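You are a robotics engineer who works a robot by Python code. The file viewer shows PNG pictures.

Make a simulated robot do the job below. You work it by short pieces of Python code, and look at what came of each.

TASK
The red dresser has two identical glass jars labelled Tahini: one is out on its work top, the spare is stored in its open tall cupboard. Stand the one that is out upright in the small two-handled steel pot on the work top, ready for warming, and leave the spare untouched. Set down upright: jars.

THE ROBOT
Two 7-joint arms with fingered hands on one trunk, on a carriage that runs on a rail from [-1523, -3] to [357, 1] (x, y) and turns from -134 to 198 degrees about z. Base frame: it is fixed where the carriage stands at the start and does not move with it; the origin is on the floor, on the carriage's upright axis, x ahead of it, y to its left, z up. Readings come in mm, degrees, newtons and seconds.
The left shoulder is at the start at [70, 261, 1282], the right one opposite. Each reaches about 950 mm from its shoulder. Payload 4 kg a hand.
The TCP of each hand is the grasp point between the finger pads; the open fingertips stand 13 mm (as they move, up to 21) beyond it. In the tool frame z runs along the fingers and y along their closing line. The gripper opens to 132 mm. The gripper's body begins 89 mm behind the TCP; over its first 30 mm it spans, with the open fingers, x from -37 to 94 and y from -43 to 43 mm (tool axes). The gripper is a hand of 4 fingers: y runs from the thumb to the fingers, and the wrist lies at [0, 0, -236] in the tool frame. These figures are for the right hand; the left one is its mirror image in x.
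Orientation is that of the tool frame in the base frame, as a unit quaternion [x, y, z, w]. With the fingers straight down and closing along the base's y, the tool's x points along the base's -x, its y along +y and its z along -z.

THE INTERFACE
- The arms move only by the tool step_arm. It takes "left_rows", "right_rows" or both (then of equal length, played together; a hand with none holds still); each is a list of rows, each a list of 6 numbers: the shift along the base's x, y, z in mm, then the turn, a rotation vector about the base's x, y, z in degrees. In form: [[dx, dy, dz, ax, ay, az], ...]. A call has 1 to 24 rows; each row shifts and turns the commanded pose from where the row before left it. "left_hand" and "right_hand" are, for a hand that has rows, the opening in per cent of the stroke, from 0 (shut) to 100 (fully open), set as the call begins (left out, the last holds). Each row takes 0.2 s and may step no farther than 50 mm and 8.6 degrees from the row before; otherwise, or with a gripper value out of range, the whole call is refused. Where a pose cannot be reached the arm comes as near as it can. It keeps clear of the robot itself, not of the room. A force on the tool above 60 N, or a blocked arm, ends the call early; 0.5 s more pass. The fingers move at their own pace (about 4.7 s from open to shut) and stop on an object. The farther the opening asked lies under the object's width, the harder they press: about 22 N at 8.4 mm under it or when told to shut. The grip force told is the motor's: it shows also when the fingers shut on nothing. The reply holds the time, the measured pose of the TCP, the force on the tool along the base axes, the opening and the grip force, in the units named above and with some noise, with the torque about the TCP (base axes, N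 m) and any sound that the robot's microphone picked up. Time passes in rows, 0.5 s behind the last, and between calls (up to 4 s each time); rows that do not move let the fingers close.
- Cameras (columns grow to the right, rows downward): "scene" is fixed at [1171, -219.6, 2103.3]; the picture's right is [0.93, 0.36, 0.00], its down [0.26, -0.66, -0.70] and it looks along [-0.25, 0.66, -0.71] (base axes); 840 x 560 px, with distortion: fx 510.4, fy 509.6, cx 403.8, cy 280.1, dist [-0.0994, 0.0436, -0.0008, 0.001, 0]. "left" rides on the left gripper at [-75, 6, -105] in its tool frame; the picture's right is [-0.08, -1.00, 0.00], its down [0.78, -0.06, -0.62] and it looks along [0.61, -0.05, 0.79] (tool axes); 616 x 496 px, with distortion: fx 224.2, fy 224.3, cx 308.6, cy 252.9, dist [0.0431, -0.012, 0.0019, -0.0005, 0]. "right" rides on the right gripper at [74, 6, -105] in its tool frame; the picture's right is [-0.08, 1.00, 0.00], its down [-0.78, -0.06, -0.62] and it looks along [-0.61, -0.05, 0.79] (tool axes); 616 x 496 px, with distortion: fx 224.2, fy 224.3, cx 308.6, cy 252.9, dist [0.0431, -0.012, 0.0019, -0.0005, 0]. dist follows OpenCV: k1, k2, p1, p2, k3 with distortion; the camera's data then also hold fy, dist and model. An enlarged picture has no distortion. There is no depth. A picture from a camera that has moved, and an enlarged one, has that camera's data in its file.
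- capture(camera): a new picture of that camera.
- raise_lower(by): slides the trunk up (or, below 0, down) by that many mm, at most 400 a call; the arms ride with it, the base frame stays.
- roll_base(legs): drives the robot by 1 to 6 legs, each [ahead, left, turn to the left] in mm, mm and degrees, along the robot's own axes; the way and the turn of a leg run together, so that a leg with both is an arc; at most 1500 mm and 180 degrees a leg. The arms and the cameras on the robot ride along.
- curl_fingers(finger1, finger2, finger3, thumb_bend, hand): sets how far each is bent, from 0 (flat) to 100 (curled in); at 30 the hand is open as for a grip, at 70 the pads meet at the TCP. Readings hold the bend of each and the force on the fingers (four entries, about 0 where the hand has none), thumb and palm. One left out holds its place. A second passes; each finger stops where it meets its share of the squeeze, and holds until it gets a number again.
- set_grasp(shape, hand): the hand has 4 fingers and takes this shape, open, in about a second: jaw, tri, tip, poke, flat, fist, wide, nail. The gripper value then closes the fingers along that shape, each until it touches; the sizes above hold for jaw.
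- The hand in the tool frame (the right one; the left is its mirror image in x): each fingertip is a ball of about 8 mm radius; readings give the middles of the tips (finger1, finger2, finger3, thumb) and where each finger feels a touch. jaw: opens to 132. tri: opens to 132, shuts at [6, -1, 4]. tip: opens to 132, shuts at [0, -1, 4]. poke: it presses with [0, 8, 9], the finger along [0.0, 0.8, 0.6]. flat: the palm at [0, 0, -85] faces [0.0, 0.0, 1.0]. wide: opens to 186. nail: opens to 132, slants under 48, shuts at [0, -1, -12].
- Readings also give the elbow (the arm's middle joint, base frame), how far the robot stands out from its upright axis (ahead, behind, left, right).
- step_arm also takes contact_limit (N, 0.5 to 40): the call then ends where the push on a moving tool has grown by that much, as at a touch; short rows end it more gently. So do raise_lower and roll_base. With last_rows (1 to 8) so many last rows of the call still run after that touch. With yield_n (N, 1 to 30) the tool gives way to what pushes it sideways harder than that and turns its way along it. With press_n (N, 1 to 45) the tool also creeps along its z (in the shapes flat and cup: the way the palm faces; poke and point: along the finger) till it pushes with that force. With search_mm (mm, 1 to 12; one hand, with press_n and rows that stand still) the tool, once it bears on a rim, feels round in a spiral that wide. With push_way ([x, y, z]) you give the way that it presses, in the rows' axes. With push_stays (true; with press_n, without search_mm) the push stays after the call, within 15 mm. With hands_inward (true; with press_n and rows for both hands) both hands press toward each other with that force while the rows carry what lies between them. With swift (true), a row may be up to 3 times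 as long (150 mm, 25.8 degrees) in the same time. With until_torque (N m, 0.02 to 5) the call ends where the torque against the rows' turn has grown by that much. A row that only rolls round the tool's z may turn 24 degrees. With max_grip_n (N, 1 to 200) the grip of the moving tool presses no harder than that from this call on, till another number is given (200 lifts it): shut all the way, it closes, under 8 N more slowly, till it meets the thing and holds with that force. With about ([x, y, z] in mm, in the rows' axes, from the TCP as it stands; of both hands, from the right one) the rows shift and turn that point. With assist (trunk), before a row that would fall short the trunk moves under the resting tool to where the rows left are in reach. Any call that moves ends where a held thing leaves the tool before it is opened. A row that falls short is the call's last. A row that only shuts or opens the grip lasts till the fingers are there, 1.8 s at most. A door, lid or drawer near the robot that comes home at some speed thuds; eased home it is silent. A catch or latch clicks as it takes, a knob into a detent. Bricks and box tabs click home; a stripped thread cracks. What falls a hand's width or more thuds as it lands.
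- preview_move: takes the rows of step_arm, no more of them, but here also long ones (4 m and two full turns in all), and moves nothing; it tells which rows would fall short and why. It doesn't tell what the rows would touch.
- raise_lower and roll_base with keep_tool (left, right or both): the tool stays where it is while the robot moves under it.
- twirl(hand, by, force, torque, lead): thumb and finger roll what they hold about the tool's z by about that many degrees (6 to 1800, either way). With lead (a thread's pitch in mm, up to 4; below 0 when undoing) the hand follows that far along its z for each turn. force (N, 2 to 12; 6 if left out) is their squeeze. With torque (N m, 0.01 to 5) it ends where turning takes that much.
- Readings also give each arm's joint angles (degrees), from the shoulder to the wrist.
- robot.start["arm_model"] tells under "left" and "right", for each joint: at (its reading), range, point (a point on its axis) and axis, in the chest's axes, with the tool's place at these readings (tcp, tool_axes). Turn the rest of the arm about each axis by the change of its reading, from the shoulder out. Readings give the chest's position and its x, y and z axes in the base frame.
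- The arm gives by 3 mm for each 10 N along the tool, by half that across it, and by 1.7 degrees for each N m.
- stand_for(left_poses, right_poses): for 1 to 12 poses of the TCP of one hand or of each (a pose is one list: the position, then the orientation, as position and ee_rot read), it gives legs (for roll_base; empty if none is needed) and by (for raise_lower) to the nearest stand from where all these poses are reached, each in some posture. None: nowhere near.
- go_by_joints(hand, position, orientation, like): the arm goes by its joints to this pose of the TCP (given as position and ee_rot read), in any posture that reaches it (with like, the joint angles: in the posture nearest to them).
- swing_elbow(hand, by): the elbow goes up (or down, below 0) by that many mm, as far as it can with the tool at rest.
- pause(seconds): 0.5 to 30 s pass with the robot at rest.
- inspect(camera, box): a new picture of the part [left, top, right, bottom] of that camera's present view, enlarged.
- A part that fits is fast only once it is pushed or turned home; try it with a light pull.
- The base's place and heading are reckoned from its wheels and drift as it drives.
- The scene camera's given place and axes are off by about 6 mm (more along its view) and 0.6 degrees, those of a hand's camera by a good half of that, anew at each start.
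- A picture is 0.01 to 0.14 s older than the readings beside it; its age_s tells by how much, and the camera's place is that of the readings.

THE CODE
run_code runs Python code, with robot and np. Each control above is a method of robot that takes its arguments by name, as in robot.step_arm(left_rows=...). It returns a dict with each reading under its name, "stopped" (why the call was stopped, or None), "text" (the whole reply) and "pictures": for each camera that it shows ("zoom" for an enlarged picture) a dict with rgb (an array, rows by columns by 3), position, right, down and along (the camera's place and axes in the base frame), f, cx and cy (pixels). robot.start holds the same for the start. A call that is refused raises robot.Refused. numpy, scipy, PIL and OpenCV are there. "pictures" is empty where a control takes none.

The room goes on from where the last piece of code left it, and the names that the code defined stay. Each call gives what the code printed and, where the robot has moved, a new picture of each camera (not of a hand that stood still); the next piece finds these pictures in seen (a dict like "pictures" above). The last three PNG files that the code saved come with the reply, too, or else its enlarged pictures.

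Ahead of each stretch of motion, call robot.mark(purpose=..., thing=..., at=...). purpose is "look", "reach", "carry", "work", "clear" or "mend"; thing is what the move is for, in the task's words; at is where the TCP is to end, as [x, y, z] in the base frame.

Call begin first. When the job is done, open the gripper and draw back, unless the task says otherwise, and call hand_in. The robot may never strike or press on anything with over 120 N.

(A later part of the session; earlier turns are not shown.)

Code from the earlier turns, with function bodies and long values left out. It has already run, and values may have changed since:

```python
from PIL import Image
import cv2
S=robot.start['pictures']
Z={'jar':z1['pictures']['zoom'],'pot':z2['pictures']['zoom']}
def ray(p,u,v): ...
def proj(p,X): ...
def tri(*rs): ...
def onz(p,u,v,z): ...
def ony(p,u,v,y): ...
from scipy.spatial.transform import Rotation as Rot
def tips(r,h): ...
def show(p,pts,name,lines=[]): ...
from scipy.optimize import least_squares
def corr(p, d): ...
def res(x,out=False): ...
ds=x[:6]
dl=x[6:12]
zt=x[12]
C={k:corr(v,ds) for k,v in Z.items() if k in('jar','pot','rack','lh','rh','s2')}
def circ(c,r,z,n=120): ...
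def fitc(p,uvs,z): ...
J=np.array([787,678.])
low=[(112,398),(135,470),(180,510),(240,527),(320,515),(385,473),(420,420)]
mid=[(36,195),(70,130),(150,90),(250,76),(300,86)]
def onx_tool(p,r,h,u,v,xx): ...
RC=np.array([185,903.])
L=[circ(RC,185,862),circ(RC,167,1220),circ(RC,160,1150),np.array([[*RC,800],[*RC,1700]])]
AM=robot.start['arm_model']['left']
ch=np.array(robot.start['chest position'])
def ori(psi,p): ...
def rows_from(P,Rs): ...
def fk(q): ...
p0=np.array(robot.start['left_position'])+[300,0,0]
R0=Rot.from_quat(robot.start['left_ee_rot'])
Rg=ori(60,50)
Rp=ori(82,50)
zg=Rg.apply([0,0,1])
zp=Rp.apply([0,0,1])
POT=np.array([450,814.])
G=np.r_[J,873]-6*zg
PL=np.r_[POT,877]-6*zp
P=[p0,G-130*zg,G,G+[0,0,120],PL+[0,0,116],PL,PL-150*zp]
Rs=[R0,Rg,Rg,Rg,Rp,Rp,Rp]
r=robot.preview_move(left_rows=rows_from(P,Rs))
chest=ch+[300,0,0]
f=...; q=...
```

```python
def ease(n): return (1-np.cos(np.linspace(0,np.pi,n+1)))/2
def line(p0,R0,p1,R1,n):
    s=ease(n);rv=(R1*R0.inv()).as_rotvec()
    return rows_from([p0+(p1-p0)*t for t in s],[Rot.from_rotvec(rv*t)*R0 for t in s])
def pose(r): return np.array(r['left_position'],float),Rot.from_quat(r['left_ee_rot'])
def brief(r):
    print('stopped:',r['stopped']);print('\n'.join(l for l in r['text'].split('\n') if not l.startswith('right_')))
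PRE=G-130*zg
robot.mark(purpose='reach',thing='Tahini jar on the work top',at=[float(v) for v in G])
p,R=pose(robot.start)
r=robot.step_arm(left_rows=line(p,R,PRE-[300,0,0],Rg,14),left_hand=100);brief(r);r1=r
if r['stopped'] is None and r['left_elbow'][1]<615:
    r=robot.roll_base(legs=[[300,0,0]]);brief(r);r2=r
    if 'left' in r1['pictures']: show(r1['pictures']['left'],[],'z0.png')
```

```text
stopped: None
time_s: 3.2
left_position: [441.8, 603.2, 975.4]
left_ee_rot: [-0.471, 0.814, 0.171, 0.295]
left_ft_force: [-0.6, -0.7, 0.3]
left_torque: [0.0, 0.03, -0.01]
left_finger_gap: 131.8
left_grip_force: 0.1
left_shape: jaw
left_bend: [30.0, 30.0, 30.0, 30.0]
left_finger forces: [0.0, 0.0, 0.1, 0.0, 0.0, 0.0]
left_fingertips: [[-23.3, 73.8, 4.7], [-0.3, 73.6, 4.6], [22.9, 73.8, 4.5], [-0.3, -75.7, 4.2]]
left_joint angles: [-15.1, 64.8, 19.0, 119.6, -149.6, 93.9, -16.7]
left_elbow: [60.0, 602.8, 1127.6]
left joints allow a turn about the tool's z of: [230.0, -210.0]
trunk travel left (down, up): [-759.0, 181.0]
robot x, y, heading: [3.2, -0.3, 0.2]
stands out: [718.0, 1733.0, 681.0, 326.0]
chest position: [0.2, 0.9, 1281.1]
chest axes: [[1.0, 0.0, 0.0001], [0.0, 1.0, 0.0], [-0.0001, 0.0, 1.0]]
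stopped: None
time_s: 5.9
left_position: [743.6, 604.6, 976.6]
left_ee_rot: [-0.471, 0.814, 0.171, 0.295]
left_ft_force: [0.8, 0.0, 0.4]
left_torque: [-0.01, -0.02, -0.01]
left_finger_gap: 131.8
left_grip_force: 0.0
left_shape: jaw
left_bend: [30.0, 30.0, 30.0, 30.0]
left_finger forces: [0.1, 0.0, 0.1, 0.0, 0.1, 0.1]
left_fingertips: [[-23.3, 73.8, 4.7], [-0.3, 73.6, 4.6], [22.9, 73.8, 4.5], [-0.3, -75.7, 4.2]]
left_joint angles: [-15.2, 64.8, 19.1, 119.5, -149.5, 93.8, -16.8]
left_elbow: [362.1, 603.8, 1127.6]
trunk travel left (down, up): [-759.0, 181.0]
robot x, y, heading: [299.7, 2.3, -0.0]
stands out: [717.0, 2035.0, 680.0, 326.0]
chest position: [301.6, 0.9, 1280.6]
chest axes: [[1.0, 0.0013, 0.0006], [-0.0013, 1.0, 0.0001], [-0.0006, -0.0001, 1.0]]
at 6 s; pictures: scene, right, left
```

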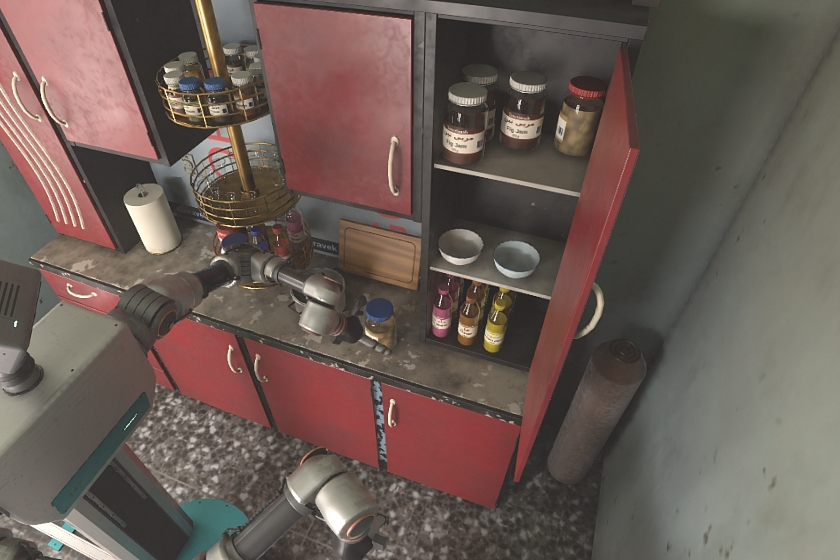

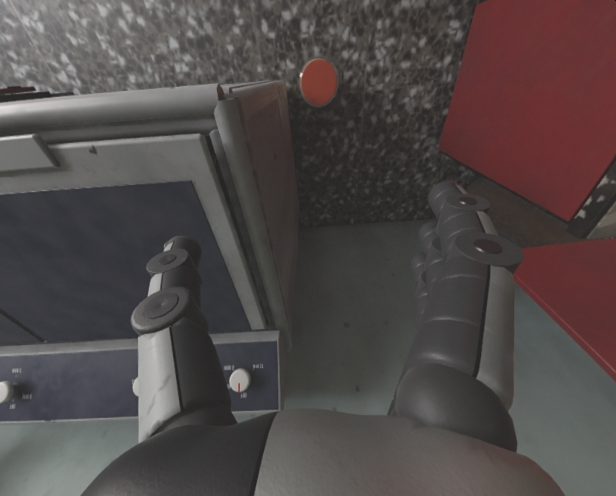

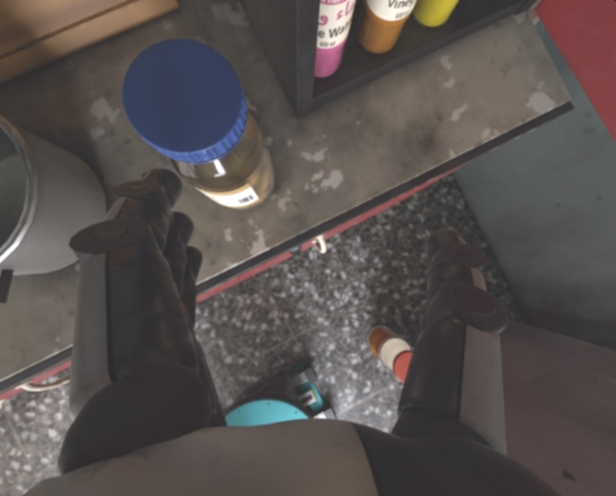

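```python
print(r1['pictures'].keys(), r2['text'])
Z['jar2']=robot.inspect(camera='scene',box=[270,250,440,370])['pictures']['zoom'];C['jar2']=corr(Z['jar2'],ds)
Z['lj']=robot.inspect(camera='left',box=[100,20,340,230])['pictures']['zoom'];C['lj']=corr(Z['lj'],dl)
Z['lfull']=seen['left'];C['lfull']=corr(Z['lfull'],dl)
L=[circ(J,49,zt+3),circ(J,42.5,936),circ(POT,92.6,865)]
show(C['jar2'],tips(r2,'left'),'z0.png',L);show(C['lj'],[],'z1.png');show(C['lfull'],[[829.4,780.6,zt],[853.6,782.5,zt]],'z2.png',L)
```

```text
dict_keys([]) time_s: 5.9
left_position: [743.6, 604.6, 976.6]
left_ee_rot: [-0.471, 0.814, 0.171, 0.295]
left_ft_force: [0.8, 0.0, 0.4]
left_torque: [-0.01, -0.02, -0.01]
left_finger_gap: 131.8
left_grip_force: 0.0
left_shape: jaw
left_bend: [30.0, 30.0, 30.0, 30.0]
left_finger forces: [0.1, 0.0, 0.1, 0.0, 0.1, 0.1]
left_fingertips: [[-23.3, 73.8, 4.7], [-0.3, 73.6, 4.6], [22.9, 73.8, 4.5], [-0.3, -75.7, 4.2]]
left_joint angles: [-15.2, 64.8, 19.1, 119.5, -149.5, 93.8, -16.8]
left_elbow: [362.1, 603.8, 1127.6]
right_position: [971.1, 34.6, 1079.6]
right_ee_rot: [-0.001, 1.0, 0.001, 0.0]
right_ft_force: [-0.5, 0.4, 0.2]
right_torque: [0.01, -0.02, 0.0]
right_finger_gap: 131.8
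right_grip_force: 0.1
right_shape: jaw
right_bend: [30.0, 30.0, 30.0, 30.0]
right_finger forces: [0.1, 0.0, 0.0, 0.0, 0.0, 0.1]
right_fingertips: [[22.7, 74.6, 5.7], [-0.1, 73.8, 4.8], [-23.0, 74.2, 5.2], [-0.1, -75.4, 4.2]]
right_joint angles: [75.1, -7.8, -55.8, 61.6, 57.5, -112.5, -31.7]
right_elbow: [730.1, -184.3, 1203.5]
trunk travel left (down, up): [-759.0, 181.0]
robot x, y, heading: [299.7, 2.3, -0.0]
stands out: [717.0, 2035.0, 680.0, 326.0]
chest position: [301.6, 0.9, 1280.6]
chest axes: [[1.0, 0.0013, 0.0006], [-0.0013, 1.0, 0.0001], [-0.0006, -0.0001, 1.0]]
at 6 s; pictures: z0.png, z1.png, z2.png
```

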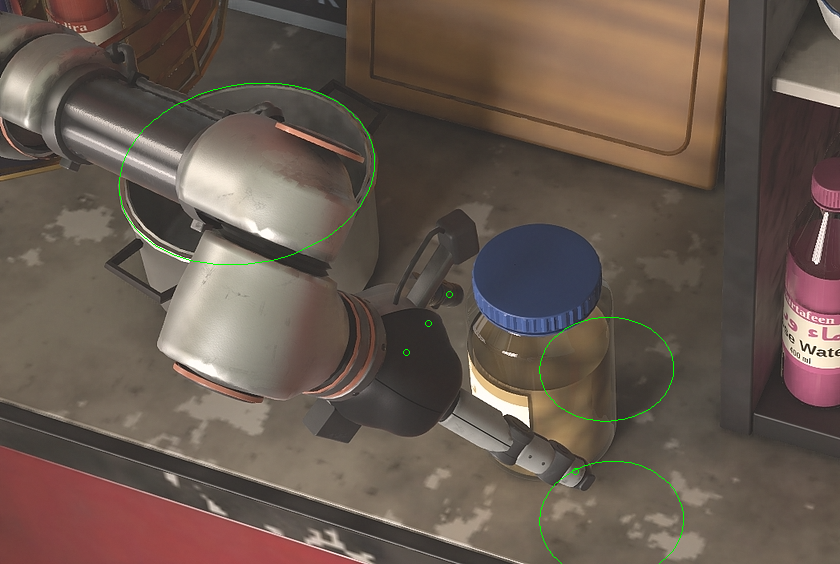

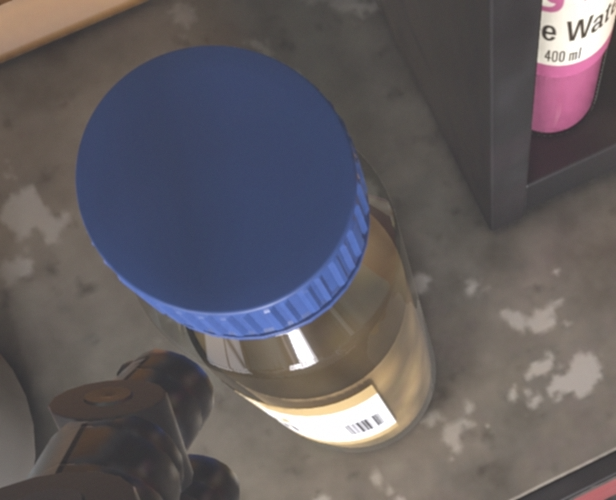

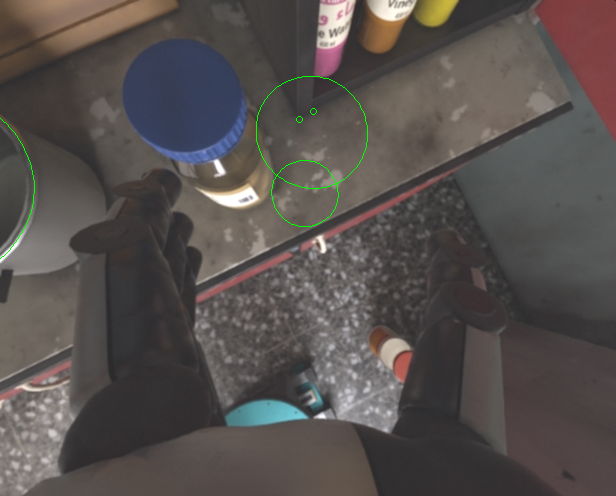

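```python
lid_s=[(538,224),(474,272),(602,270),(538,319),(493,238),(583,238),(493,305),(583,305)]
lid_l=[(200,46),(77,180),(357,185),(225,313),(120,82),(300,78),(125,278),(320,270),(345,135)]
for z in (925,930,935,940,945):print(z,fitc(C['jar2'],lid_s,z),fitc(C['lj'],lid_l,z))
print('base',fitc(C['lj'],[(436,375),(428,410),(400,437),(360,450),(325,447)],zt+3))
print('cup foot',onz(C['lj'],491,229,zt),onz(C['lj'],526,214,zt),tri(ray(C['lj'],491,229),ray(C['jar'],527,289)))
print('stains',tri(ray(C['lj'],575,377),ray(C['jar2'],651,541)),tri(ray(C['lj'],30,218),ray(C['jar'],228,38)),tri(ray(C['lj'],472,286),ray(C['jar2'],619,476)))
print('rim',[onz(C['lfull'],*uv,865) for uv in [(0,115),(25,150),(35,190),(25,230),(0,263)]])
```

```text
925 (array([709.66, 748.53,  42.42]), np.float64(0.9396045253797922)) (array([711.07, 750.73,  44.13]), np.float64(0.6461406976959267))
930 (array([711.59, 744.45,  42.23]), np.float64(0.9356029032666697)) (array([711.7 , 746.48,  42.91]), np.float64(0.6282477991728825))
935 (array([713.52, 740.36,  42.05]), np.float64(0.9316012808290424)) (array([712.33, 742.23,  41.69]), np.float64(0.6103549004809139))
940 (array([715.45, 736.28,  41.87]), np.float64(0.9275996586024107)) (array([712.97, 737.98,  40.46]), np.float64(0.5924620018562976))
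945 (array([717.38, 732.2 ,  41.69]), np.float64(0.9235980358919278)) (array([713.6 , 733.74,  39.24]), np.float64(0.5745691033270361))
base (array([714.18, 741.18,  49.65]), np.float64(0.9373977689245834))
cup foot [827.35 784.48 772.72] [851.15 783.9  772.72] (array([828.3 , 786.06, 767.44]), [np.float64(1.261600437067357), np.float64(1.2616004370672658)])
stains (array([824.51, 670.82, 785.76]), [np.float64(7.207179103658919), np.float64(7.207179103659093)]) (array([577.94, 914.45, 761.04]), [np.float64(0.11487379053458512), np.float64(0.11487379053442406)]) (array([787.73, 726.65, 791.49]), [np.float64(21.17610986069608), np.float64(21.176109860696116)])
rim [array([535.78, 855.03, 865.  ]), array([542.36, 813.06, 865.  ]), array([533.89, 773.04, 865.  ]), array([509.2 , 741.17, 865.  ]), array([475.69, 722.  , 865.  ])]
at 6 s; pictures: none, as the robot has not moved
```

```python
J=np.array([713,742.]);Rg=ori(72,50);zg=Rg.apply([0,0,1]);G=np.r_[J,872]-5*zg+Rg.apply([0,1,0])
def bez(ctrl,s):
    from math import comb
    n=len(ctrl)-1;return sum(comb(n,i)*np.outer(s**i*(1-s)**(n-i),ctrl[i]) for i in range(n+1))
def resample(D,n):
    L=np.r_[0,np.cumsum(np.linalg.norm(np.diff(D,axis=0),axis=1))];s=ease(n)
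    return np.stack([np.interp(s*L[-1],L,D[:,k]) for k in range(3)],1),s
def smooth(t): t=np.clip(t,0,1);return t*t*(3-2*t)
p,R=pose(r2)
D=np.vstack([bez([p,G-125*zg,G-55*zg],np.linspace(0,1,60)),G])
P,s=resample(D,14);rv=(Rg*R.inv()).as_rotvec();Rs=[Rot.from_rotvec(rv*t)*R for t in smooth(s/0.6)]
fing=[]
for xx,sg in [(-23,1),(0,1),(23,1),(0,-1)]:
    k=np.array([[xx,sg*74.5,5],[xx,sg*69,-21],[xx,sg*57,-52],[xx,sg*35,-90]])
    for a,b in zip(k[:-1],k[1:]): fing+=list(np.linspace(a,b,6))
fing=np.array(fing)
def cyl(X,c,r,z0,z1):
    dr=np.linalg.norm(X[:,:2]-c,axis=1)-r;dz=np.maximum(X[:,2]-z1,z0-X[:,2])
    return np.where((dr<0)&(dz<0),np.maximum(dr,dz),np.hypot(np.maximum(dr,0),np.maximum(dz,0)))
for a,b in zip(P,Rs):
    X=a+b.apply(fing);print(a.round(0),round(min(cyl(X,J,49.3,zt,900).min(),cyl(X,J,43,900,935).min())-10,1))
rows_in=rows_from(P,Rs);print(robot.preview_move(left_rows=rows_in)['text'])
```

```text
[744. 605. 977.] 57.6
[742. 606. 976.] 56.8
[737. 611. 976.] 54.5
[730. 620. 974.] 51.5
[721. 631. 972.] 48.0
[711. 645. 966.] 44.3
[703. 662. 958.] 39.7
[698. 678. 946.] 33.9
[698. 694. 932.] 27.7
[700. 707. 917.] 24.0
[704. 717. 903.] 17.7
[707. 727. 892.] 14.4
[709. 734. 883.] 10.2
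[711. 738. 878.] 6.6
[711. 739. 876.] 5.7
every row is in reach
left fingertips at the last pose, as now bent (base frame): [[648.0, 782.0, 886.0], [643.0, 765.0, 871.0], [637.0, 748.0, 857.0], [785.0, 718.0, 872.0]]
at 6 s; pictures: scene
```

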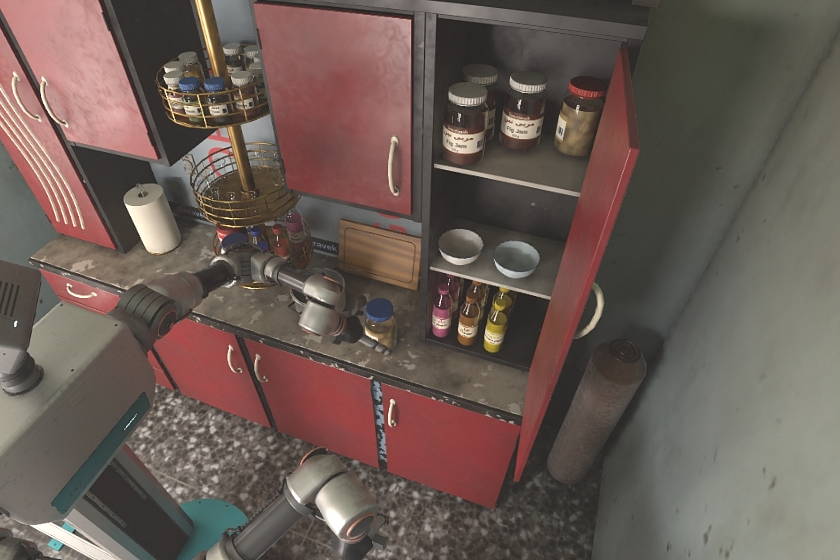

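```python
a=robot.inspect(camera='left',box=[175,150,285,220])['pictures']['zoom']
b=robot.inspect(camera='scene',box=[20,140,340,320])['pictures']['zoom']
c=robot.inspect(camera='scene',box=[500,60,630,170])['pictures']['zoom']
for i,k in enumerate([a,b,c]): show(k,[],f'z{i}.png')
```

```text
at 6 s; pictures: z0.png, z1.png, z2.png
```

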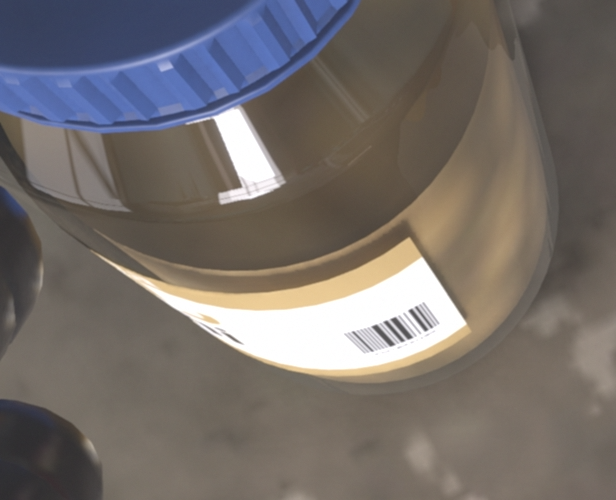

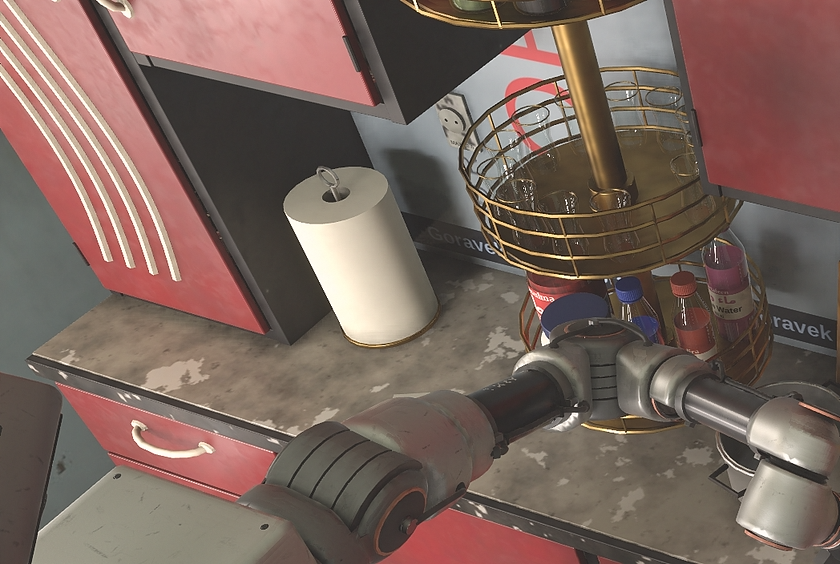

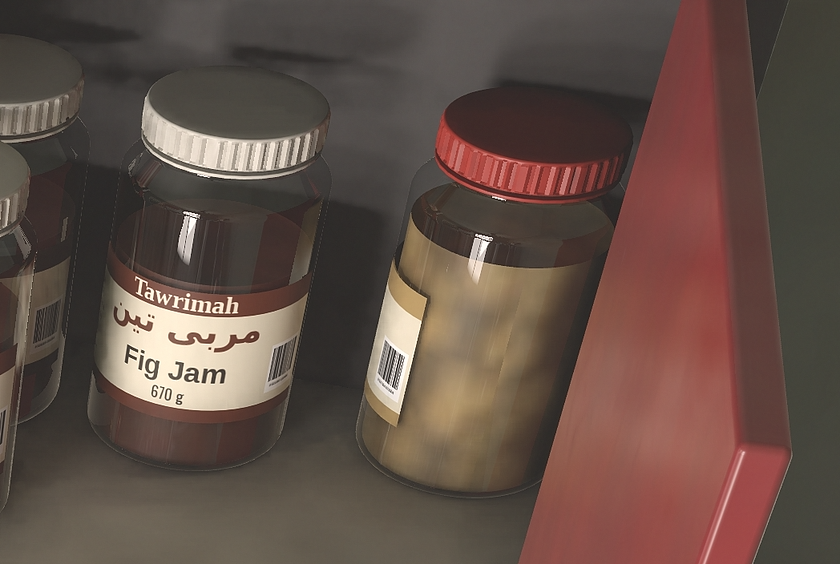

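```python
robot.mark(purpose='reach',thing='Tahini jar on the work top',at=[float(v) for v in G])
r3=robot.step_arm(left_rows=rows_in,left_hand=100);brief(r3)
Z['g']=robot.inspect(camera='scene',box=[300,255,435,365])['pictures']['zoom'];C['g']=corr(Z['g'],ds)
show(C['g'],tips(r3,'left'),'z0.png',[circ(J,49,zt+3),circ(J,42.3,934)])
```

```text
stopped: None
time_s: 9.0
left_position: [710.3, 737.6, 875.4]
left_ee_rot: [-0.55, 0.761, 0.203, 0.277]
left_ft_force: [0.1, 0.0, -0.1]
left_torque: [0.0, 0.01, 0.0]
left_finger_gap: 131.9
left_grip_force: 0.1
left_shape: jaw
left_bend: [30.0, 30.0, 30.0, 30.0]
left_finger forces: [0.0, 0.0, 0.0, 0.1, 0.0, 0.0]
left_fingertips: [[-23.3, 73.8, 4.7], [-0.3, 73.6, 4.6], [22.9, 73.8, 4.5], [-0.3, -75.7, 4.2]]
left_joint angles: [-21.4, 58.6, 22.8, 97.4, -156.5, 76.9, -19.8]
left_elbow: [331.8, 585.4, 1100.6]
left joints allow a turn about the tool's z of: [180.0, -200.0]
trunk travel left (down, up): [-759.0, 181.0]
robot x, y, heading: [299.7, 2.3, -0.0]
stands out: [718.0, 2035.0, 792.0, 326.0]
chest position: [303.1, 1.8, 1280.2]
chest axes: [[1.0, 0.0013, 0.0], [-0.0013, 1.0, 0.0], [0.0, 0.0, 1.0]]
at 9 s; pictures: scene, left, z0.png
```

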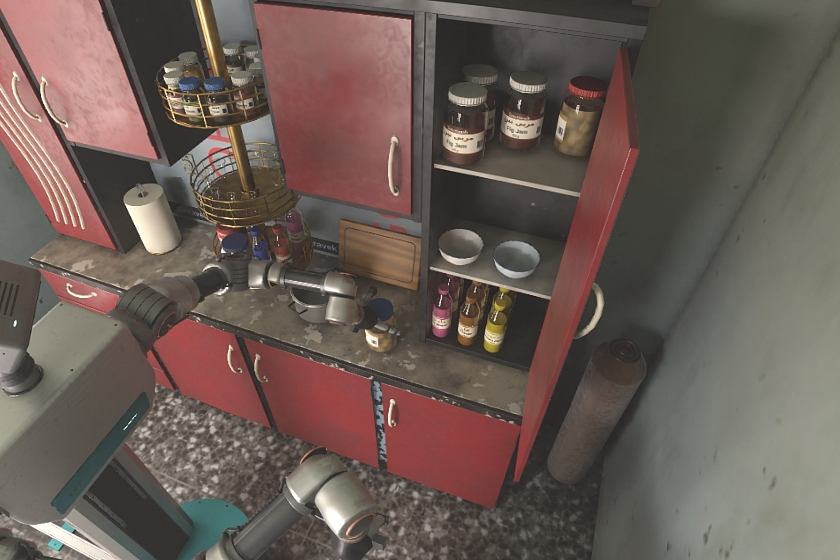

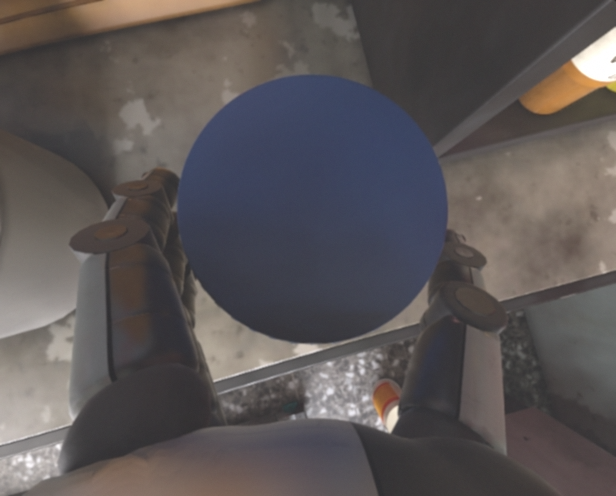

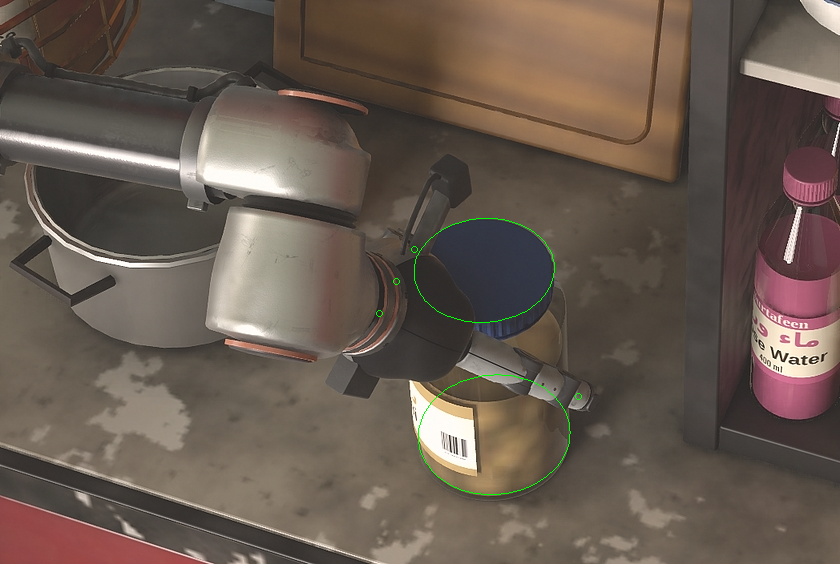

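```python
def lidfit(pic,r):
    p=corr(pic,dl);im=pic['rgb'].astype(int)
    m=((im[...,2]-im[...,0])>12).astype(np.uint8);m=cv2.morphologyEx(m,cv2.MORPH_OPEN,np.ones((7,7),np.uint8))
    c=max(cv2.findContours(m,cv2.RETR_EXTERNAL,cv2.CHAIN_APPROX_NONE)[0],key=cv2.contourArea)[:,0]
    return c.min(0),c.max(0)
pre_pic=seen['left'];print(lidfit(pre_pic,r3))
for z in (930,934,938):print(z,fitc(corr(pre_pic,dl),[(313,74),(177,208),(448,205),(315,343),(218,112),(408,112),(218,304),(408,304)],z))
robot.mark(purpose='reach',thing='Tahini jar on the work top',at=[float(v) for v in G])
r4=robot.step_arm(left_rows=[[0]*6],left_hand=0);brief(r4)
print(lidfit(robot.capture(camera='left')['pictures']['left'],r4))
Z['g']=robot.inspect(camera='scene',box=[300,255,435,365])['pictures']['zoom'];C['g']=corr(Z['g'],ds)
show(C['g'],tips(r4,'left'),'z0.png',[circ(J,49,zt+3),circ(J,42.3,934)])
```

```text
(array([178,  75], dtype=int32), array([446, 311], dtype=int32))
930 (array([711.9 , 742.96,  44.58]), np.float64(0.3651004888428062))
934 (array([711.36, 742.13,  42.18]), np.float64(0.34540638510014077))
938 (array([710.82, 741.3 ,  39.77]), np.float64(0.32571228138489516))
stopped: None
time_s: 11.7
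left_position: [709.8, 737.4, 875.6]
left_ee_rot: [-0.55, 0.761, 0.203, 0.277]
left_ft_force: [-1.2, -0.8, 0.0]
left_mean force: [-0.48, 0.01, -0.17]
left_torque: [-0.02, -0.01, -0.02]
left_finger_gap: 93.2
left_grip_force: 22.1
left_shape: jaw
left_bend: [42.0, 41.0, 43.0, 42.0]
left_finger forces: [6.4, 5.9, 6.4, 0.0, 17.7, 0.0]
left_fingertips: [[-22.9, 53.4, 5.9], [-0.3, 56.5, 5.8], [22.6, 52.6, 4.6], [0.3, -53.7, 3.6]]
left_touch: [[-22.2, 49.1, 5.1], [-0.9, 50.8, 6.2], [20.7, 46.6, 7.8], [-0.4, -48.0, 5.2]]
left_joint angles: [-21.5, 58.6, 22.9, 97.5, -156.4, 76.9, -19.8]
left_elbow: [332.5, 585.0, 1101.5]
left joints allow a turn about the tool's z of: [180.0, -200.0]
trunk travel left (down, up): [-759.0, 181.0]
robot x, y, heading: [299.7, 2.3, -0.0]
stands out: [718.0, 2035.0, 787.0, 326.0]
chest position: [302.9, 1.7, 1280.2]
chest axes: [[1.0, 0.0014, 0.0002], [-0.0014, 1.0, 0.0001], [-0.0002, -0.0001, 1.0]]
(array([179,  73], dtype=int32), array([449, 309], dtype=int32))
at 12 s; pictures: scene, left, z0.png
```

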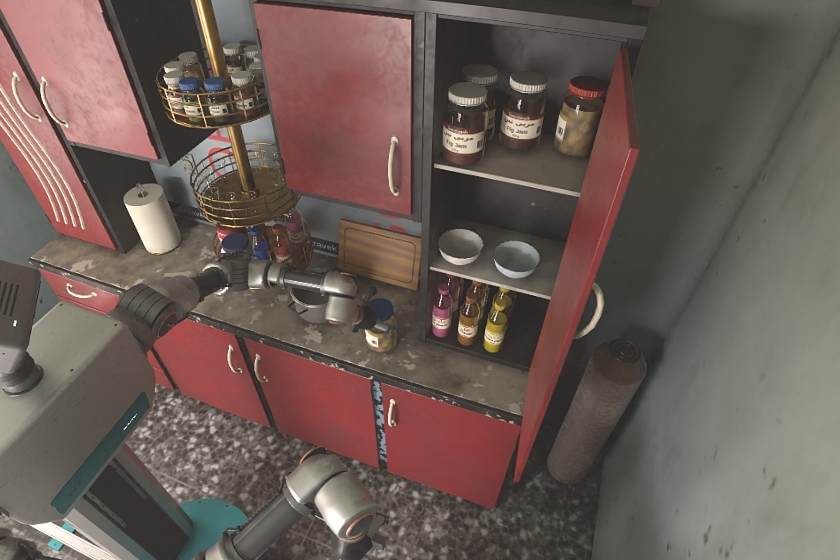

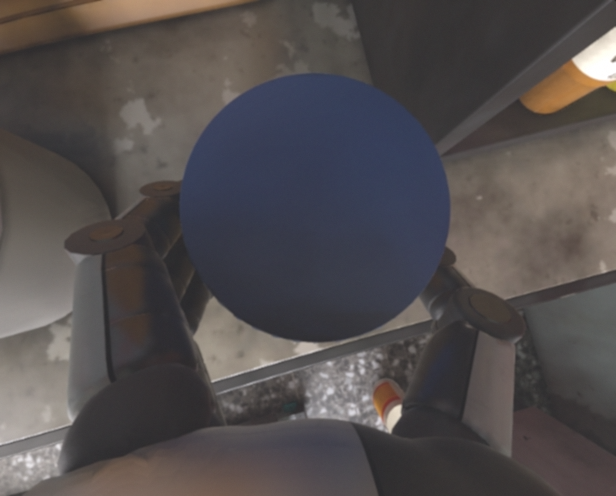

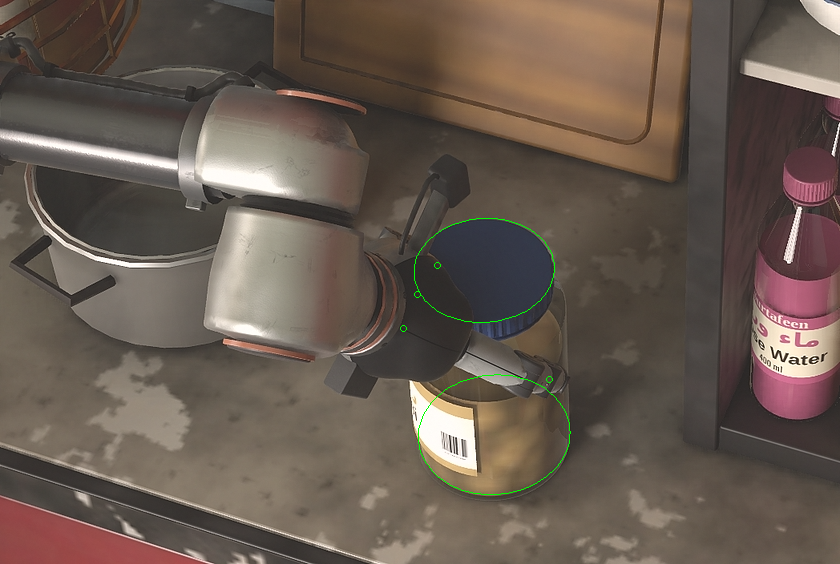

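```python
pg,Rg_m=pose(r4);off=Rg_m.inv().apply(np.array([712,742,872.])-pg);print('axis in tool',off)
POT=np.array([449.5,813.]);Rp=ori(84,50)
ABOVE=np.r_[POT,872+122]-Rp.apply(off);PL=np.r_[POT,876]-Rp.apply(off)
robot.mark(purpose='carry',thing='Tahini jar into the steel pot',at=[float(v) for v in PL])
U=G+[0,0,45]
r5=robot.step_arm(left_rows=line(G,Rg,U,Rg,5));brief(r5)
lf=lidfit(robot.capture(camera='left')['pictures']['left'],r5);print(lf)
if r5['stopped'] is None and abs(lf[1][0]-lf[0][0]-270)<10 and abs(lf[0][1]-73)<12:
    D=bez([U,U+[0,0,75],np.r_[U[:2]+[-25,5],ABOVE[2]+5],ABOVE],np.linspace(0,1,80))
    P,s=resample(D,15);rv=(Rp*Rg.inv()).as_rotvec();Rs=[Rot.from_rotvec(rv*t)*Rg for t in s]
    print([(int(np.linalg.norm(a[:2]-POT)-142),int(a[2]-G[2]+zt-865)) for a in P])
    r6=robot.step_arm(left_rows=rows_from(P,Rs));brief(r6)
    Z['h']=robot.inspect(camera='scene',box=[240,210,400,340])['pictures']['zoom'];C['h']=corr(Z['h'],ds)
    show(C['h'],tips(r6,'left'),'z0.png',[circ(POT,92.6,865),circ(POT,42.3,934+122),circ(POT,49,zt+125)])
    pic=robot.capture(camera='left')['pictures']['left'];print(lidfit(pic,r6));show(corr(pic,dl),[],'z1.png',[circ(POT,92.6,865)])
```

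```text
axis in tool [-1.54 -0.67  6.01]
stopped: None
time_s: 13.7
left_position: [712.0, 737.9, 919.8]
left_ee_rot: [-0.552, 0.761, 0.199, 0.277]
left_ft_force: [1.1, -0.6, -11.2]
left_torque: [-0.07, -0.02, -0.01]
left_finger_gap: 91.2
left_grip_force: 22.2
left_shape: jaw
left_bend: [42.0, 41.0, 43.0, 43.0]
left_finger forces: [6.4, 5.8, 6.2, 0.1, 18.4, 0.0]
left_fingertips: [[-22.9, 53.4, 5.9], [0.0, 55.7, 5.7], [22.7, 52.1, 4.9], [-0.1, -56.1, 3.2]]
left_touch: [[-21.5, 48.1, 5.2], [-1.2, 49.6, 6.4], [21.0, 47.8, 7.6], [-0.7, -49.0, 4.6]]
left_joint angles: [-24.2, 61.5, 28.6, 100.9, -152.2, 81.0, -20.6]
left_elbow: [330.3, 599.8, 1122.6]
left joints allow a turn about the tool's z of: [170.0, -210.0]
trunk travel left (down, up): [-759.0, 181.0]
robot x, y, heading: [299.7, 2.3, -0.0]
stands out: [719.0, 2035.0, 788.0, 324.0]
chest position: [303.8, 2.2, 1281.6]
chest axes: [[1.0, 0.0013, -0.0007], [-0.0013, 1.0, -0.0013], [0.0007, 0.0013, 1.0]]
(array([184,  75], dtype=int32), array([449, 310], dtype=int32))
[(129, -47), (129, -43), (129, -33), (127, -17), (117, 2), (95, 17), (66, 25), (34, 28), (0, 30), (-31, 30), (-62, 30), (-88, 30), (-111, 30), (-127, 29), (-135, 29), (-136, 29)]
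stopped: None
time_s: 17.2
left_position: [449.5, 808.7, 996.4]
left_ee_rot: [-0.628, 0.7, 0.228, 0.254]
left_ft_force: [0.1, 0.6, -10.5]
left_torque: [-0.08, -0.03, -0.01]
left_finger_gap: 91.1
left_grip_force: 21.9
left_shape: jaw
left_bend: [42.0, 41.0, 44.0, 43.0]
left_finger forces: [6.5, 5.9, 6.2, 0.0, 18.5, 0.0]
left_fingertips: [[-23.1, 54.5, 4.4], [0.0, 55.7, 5.7], [22.7, 52.1, 4.9], [-0.1, -56.1, 3.2]]
left_touch: [[-22.3, 48.0, 5.2], [-1.7, 49.6, 6.3], [20.7, 46.9, 7.1], [-1.4, -48.6, 4.1]]
left_joint angles: [-52.8, 34.9, 78.4, 113.3, -144.3, 83.8, -43.7]
left_elbow: [145.5, 499.8, 1099.5]
left joints allow a turn about the tool's z of: [140.0, -250.0]
trunk travel left (down, up): [-759.0, 181.0]
robot x, y, heading: [299.7, 2.3, -0.0]
stands out: [718.0, 2035.0, 847.0, 324.0]
chest position: [303.4, 2.4, 1281.3]
chest axes: [[1.0, 0.0013, -0.0003], [-0.0013, 1.0, -0.0015], [0.0003, 0.0015, 1.0]]
(array([185,  77], dtype=int32), array([449, 310], dtype=int32))
at 17 s; pictures: scene, left, z0.png, z1.png
```

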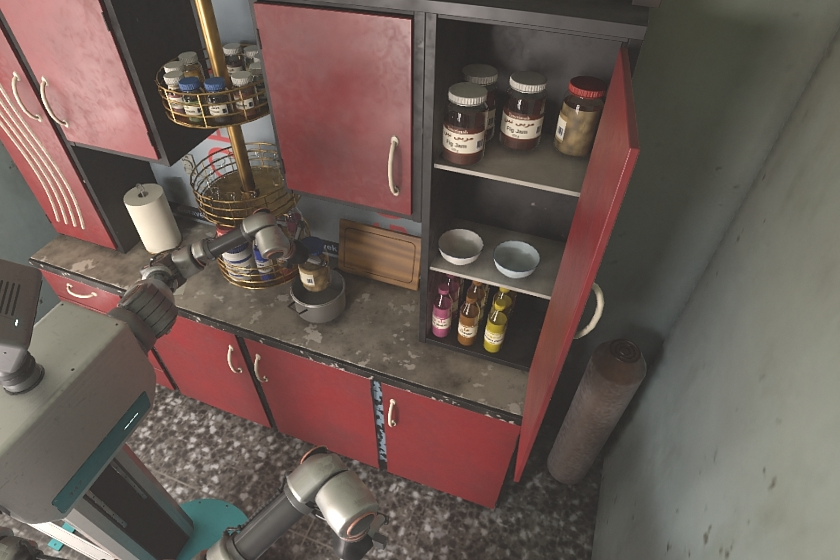

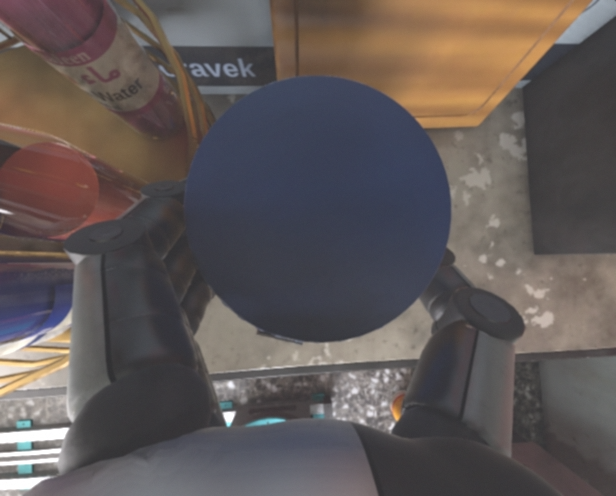

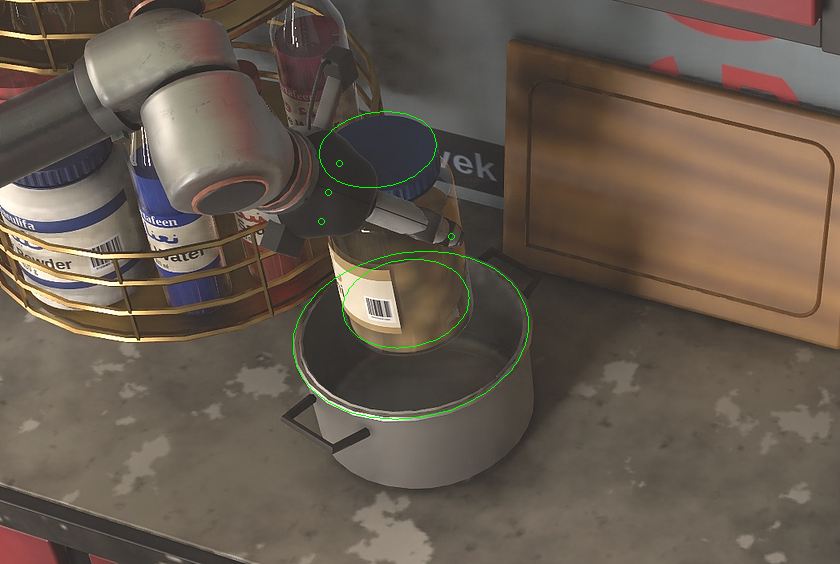

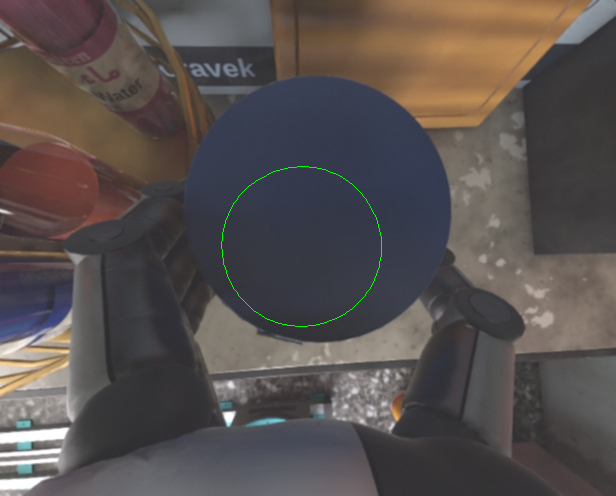

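```python
robot.mark(purpose='carry',thing='Tahini jar into the steel pot',at=[float(v) for v in PL])
r7=robot.step_arm(left_rows=line(ABOVE,Rp,ABOVE-[0,0,100],Rp,9));print(r7['stopped'],r7['left_position'],r7['left_ft_force'],r7['left_torque'])
if r7['stopped'] is None and r7['left_ft_force'][2]<-8:
    r8=robot.step_arm(left_rows=[[0,0,-2.5,0,0,0]]*4+[[0,0,-1.5,0,0,0]]*12,contact_limit=7);brief(r8)
Z['h']=robot.inspect(camera='scene',box=[240,220,400,340])['pictures']['zoom'];C['h']=corr(Z['h'],ds)
show(C['h'],[],'z0.png',[circ(POT,92.6,865),circ(POT,42.3,938)])
print(lidfit(robot.capture(camera='left')['pictures']['left'],r7))
```

```text
None [447.7, 808.8, 896.4] [-1.1, -0.2, -10.9] [-0.1, 0.01, -0.02]
stopped: stopped in row 12 (left hand): the force on the tool changed by as much as was asked; the commanded pose now lies on the row's line, as far along as the tool got
time_s: 22.4
left_position: [447.0, 806.6, 881.0]
left_ee_rot: [-0.628, 0.7, 0.228, 0.254]
left_ft_force: [-0.2, 1.3, -6.9]
left_torque: [-0.05, 0.01, 0.02]
left_finger_gap: 90.7
left_grip_force: 22.0
left_shape: jaw
left_bend: [42.0, 41.0, 44.0, 43.0]
left_finger forces: [6.6, 5.8, 7.1, 0.0, 18.9, 0.0]
left_fingertips: [[-23.1, 54.1, 5.9], [0.0, 55.7, 5.7], [22.7, 52.1, 4.9], [-0.1, -56.1, 3.2]]
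left_touch: [[-21.8, 48.3, 5.3], [-0.9, 49.8, 5.8], [20.3, 47.0, 7.4], [-1.0, -49.1, 4.8]]
left_joint angles: [-47.6, 29.6, 64.7, 106.1, -153.9, 70.4, -42.1]
left_elbow: [153.0, 468.5, 1060.2]
left joints allow a turn about the tool's z of: [150.0, -240.0]
trunk travel left (down, up): [-758.0, 182.0]
robot x, y, heading: [299.7, 2.3, -0.0]
stands out: [718.0, 2035.0, 846.0, 325.0]
chest position: [303.8, 1.8, 1280.5]
chest axes: [[1.0, 0.0013, -0.0002], [-0.0013, 1.0, -0.0008], [0.0002, 0.0008, 1.0]]
stopped in row 12 (left hand): the force on the tool changed by as much as was asked; the commanded pose now lies on the row's line, as far along as the tool got
(array([184,  74], dtype=int32), array([451, 318], dtype=int32))
at 22 s; pictures: scene, left, z0.png
```

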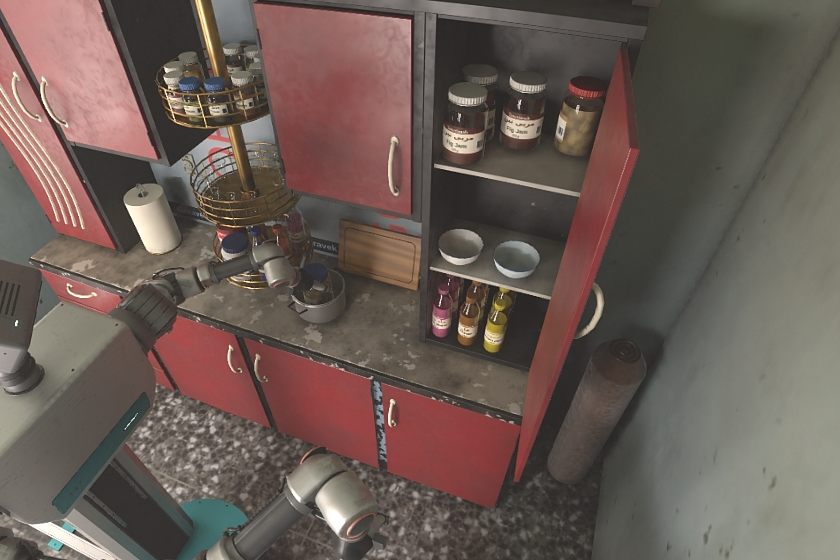

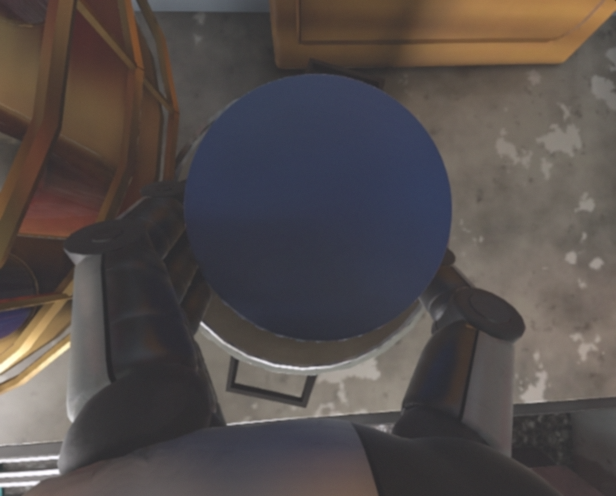

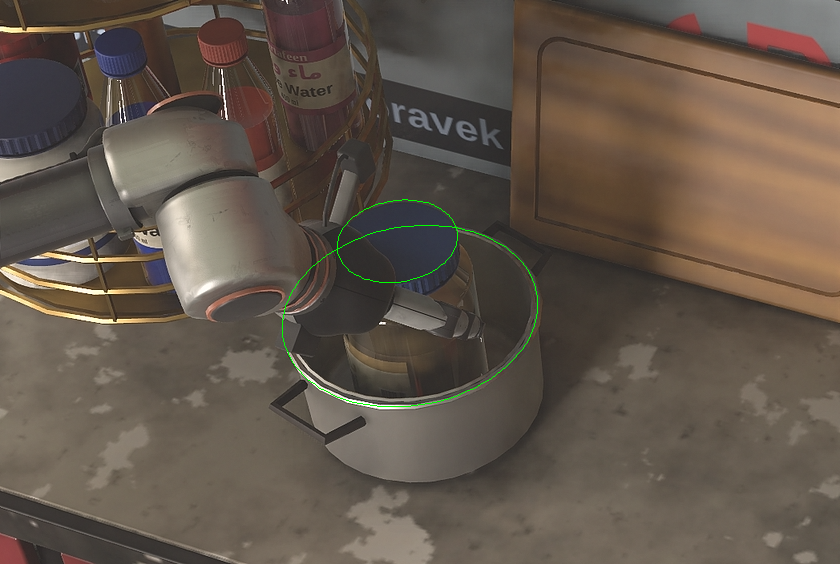

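```python
p8,_=pose(r8);zp=Rp.apply([0,0,1]);END=p8-165*zp
out=line(p8,Rp,END,Rp,11)
pv=robot.preview_move(left_rows=out)['text'];print(pv)
robot.mark(purpose='clear',thing='Tahini jar in the steel pot',at=[float(v) for v in END])
r9=robot.step_arm(left_rows=[[0,0,-1,0,0,0]]+[[0]*6]*4,left_hand=90);brief(r9)
if r9['stopped'] is None and r9['left_finger_gap']>112 and max(r9['left_finger forces'])<0.6 and pv.startswith('every row'):
    r10=robot.step_arm(left_rows=out);brief(r10)
Z['h']=robot.inspect(camera='scene',box=[250,225,390,335])['pictures']['zoom'];C['h']=corr(Z['h'],ds)
show(C['h'],[],'z0.png',[circ(POT,92.6,865),circ(POT,42.3,938)])
```

```text
every row is in reach
left fingertips at the last pose, as now bent (base frame): [[387.0, 730.0, 1017.0], [383.0, 713.0, 1002.0], [385.0, 694.0, 988.0], [493.0, 699.0, 1004.0]]
stopped: None
time_s: 24.2
left_position: [448.2, 807.3, 880.7]
left_ee_rot: [-0.628, 0.7, 0.228, 0.254]
left_ft_force: [-0.2, -0.1, 0.4]
left_mean force: [-0.09, -0.1, -0.42]
left_torque: [-0.02, 0.01, 0.0]
left_finger_gap: 119.2
left_grip_force: 0.0
left_shape: jaw
left_bend: [34.0, 34.0, 34.0, 34.0]
left_finger forces: [0.0, 0.1, 0.1, 0.1, 0.1, 0.1]
left_fingertips: [[-23.3, 67.9, 6.4], [-0.3, 67.1, 5.8], [23.1, 67.1, 5.1], [-0.3, -68.8, 4.3]]
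left_joint angles: [-47.5, 29.6, 64.6, 105.8, -153.9, 70.2, -42.1]
left_elbow: [153.0, 474.1, 1062.1]
left joints allow a turn about the tool's z of: [150.0, -240.0]
trunk travel left (down, up): [-758.0, 182.0]
robot x, y, heading: [299.7, 2.3, -0.0]
stands out: [718.0, 2035.0, 847.0, 326.0]
chest position: [302.4, 1.1, 1282.1]
chest axes: [[1.0, 0.0013, 0.0], [-0.0013, 1.0, 0.0], [0.0, 0.0, 1.0]]
stopped: None
time_s: 26.9
left_position: [438.3, 702.1, 1006.3]
left_ee_rot: [-0.628, 0.7, 0.228, 0.254]
left_ft_force: [0.0, -0.8, 0.2]
left_torque: [-0.01, -0.01, -0.02]
left_finger_gap: 119.2
left_grip_force: 0.0
left_shape: jaw
left_bend: [34.0, 34.0, 34.0, 34.0]
left_finger forces: [0.0, 0.0, 0.0, 0.0, 0.0, 0.1]
left_fingertips: [[-23.3, 67.9, 6.4], [-0.3, 67.1, 5.8], [23.1, 67.1, 5.1], [-0.3, -68.8, 4.3]]
left_joint angles: [-55.4, 27.0, 78.4, 133.3, -144.7, 92.7, -35.6]
left_elbow: [113.9, 458.6, 1097.0]
left joints allow a turn about the tool's z of: [140.0, -250.0]
trunk travel left (down, up): [-758.0, 182.0]
robot x, y, heading: [299.7, 2.3, -0.0]
stands out: [718.0, 2035.0, 741.0, 326.0]
chest position: [302.5, 1.2, 1282.1]
chest axes: [[1.0, 0.0013, -0.0001], [-0.0013, 1.0, -0.0001], [0.0001, 0.0001, 1.0]]
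at 27 s; pictures: scene, left, z0.png
```

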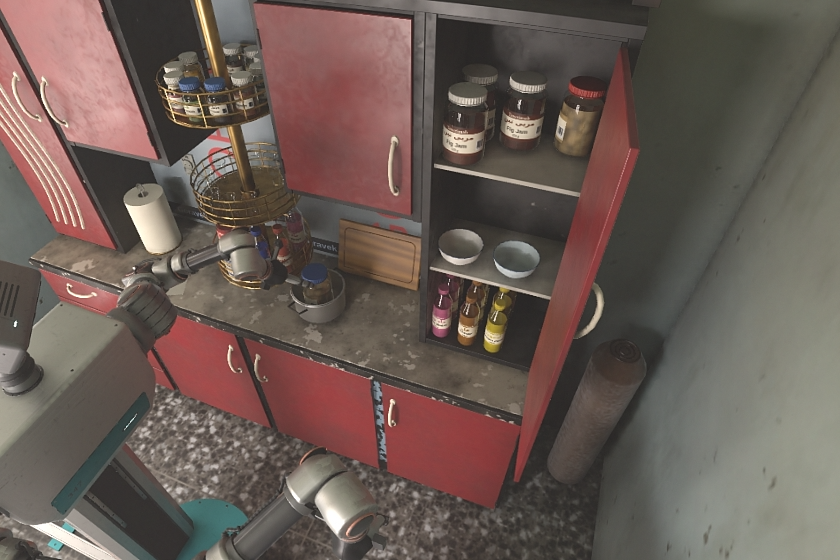

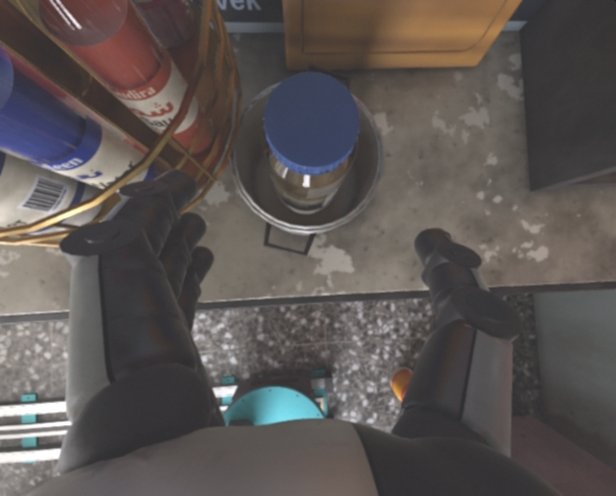

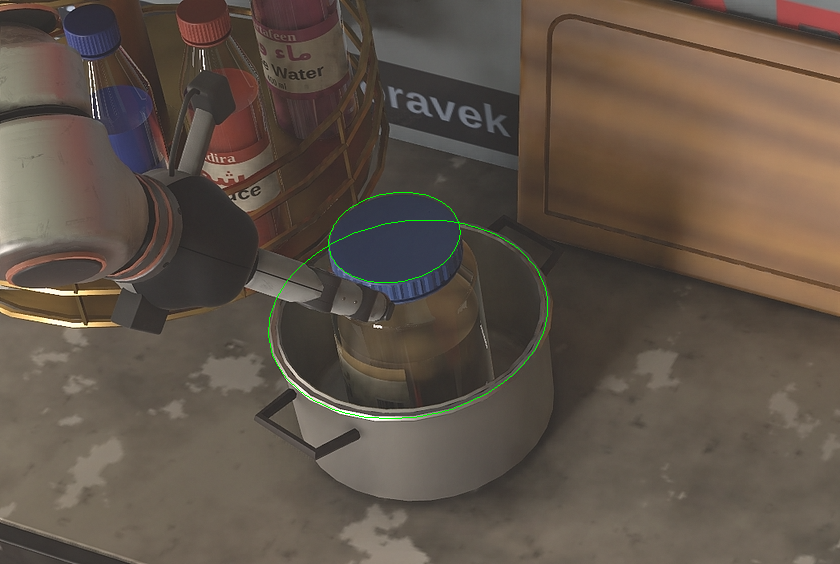

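```python
now=robot.capture(camera='scene')['pictures']['scene']
d=np.abs(cv2.GaussianBlur(now['rgb'],(3,3),0).astype(int)-cv2.GaussianBlur(S['scene']['rgb'],(3,3),0).astype(int)).max(2)
Image.fromarray(np.clip(d*4,0,255).astype(np.uint8)).save('z0.png')
e=corr(robot.inspect(camera='left',box=[210,55,410,265])['pictures']['zoom'],dl)
show(e,[],'z1.png',[circ(POT,42.3,938),circ(POT,49,780),circ(POT,92.6,865)])
print('fingertips to jar',cyl(tips(r10,'left'),POT,49,zt,938)-8)
```

```text
fingertips to jar [92.42 92.38 97.64 95.12]
at 27 s; pictures: z0.png, z1.png
```

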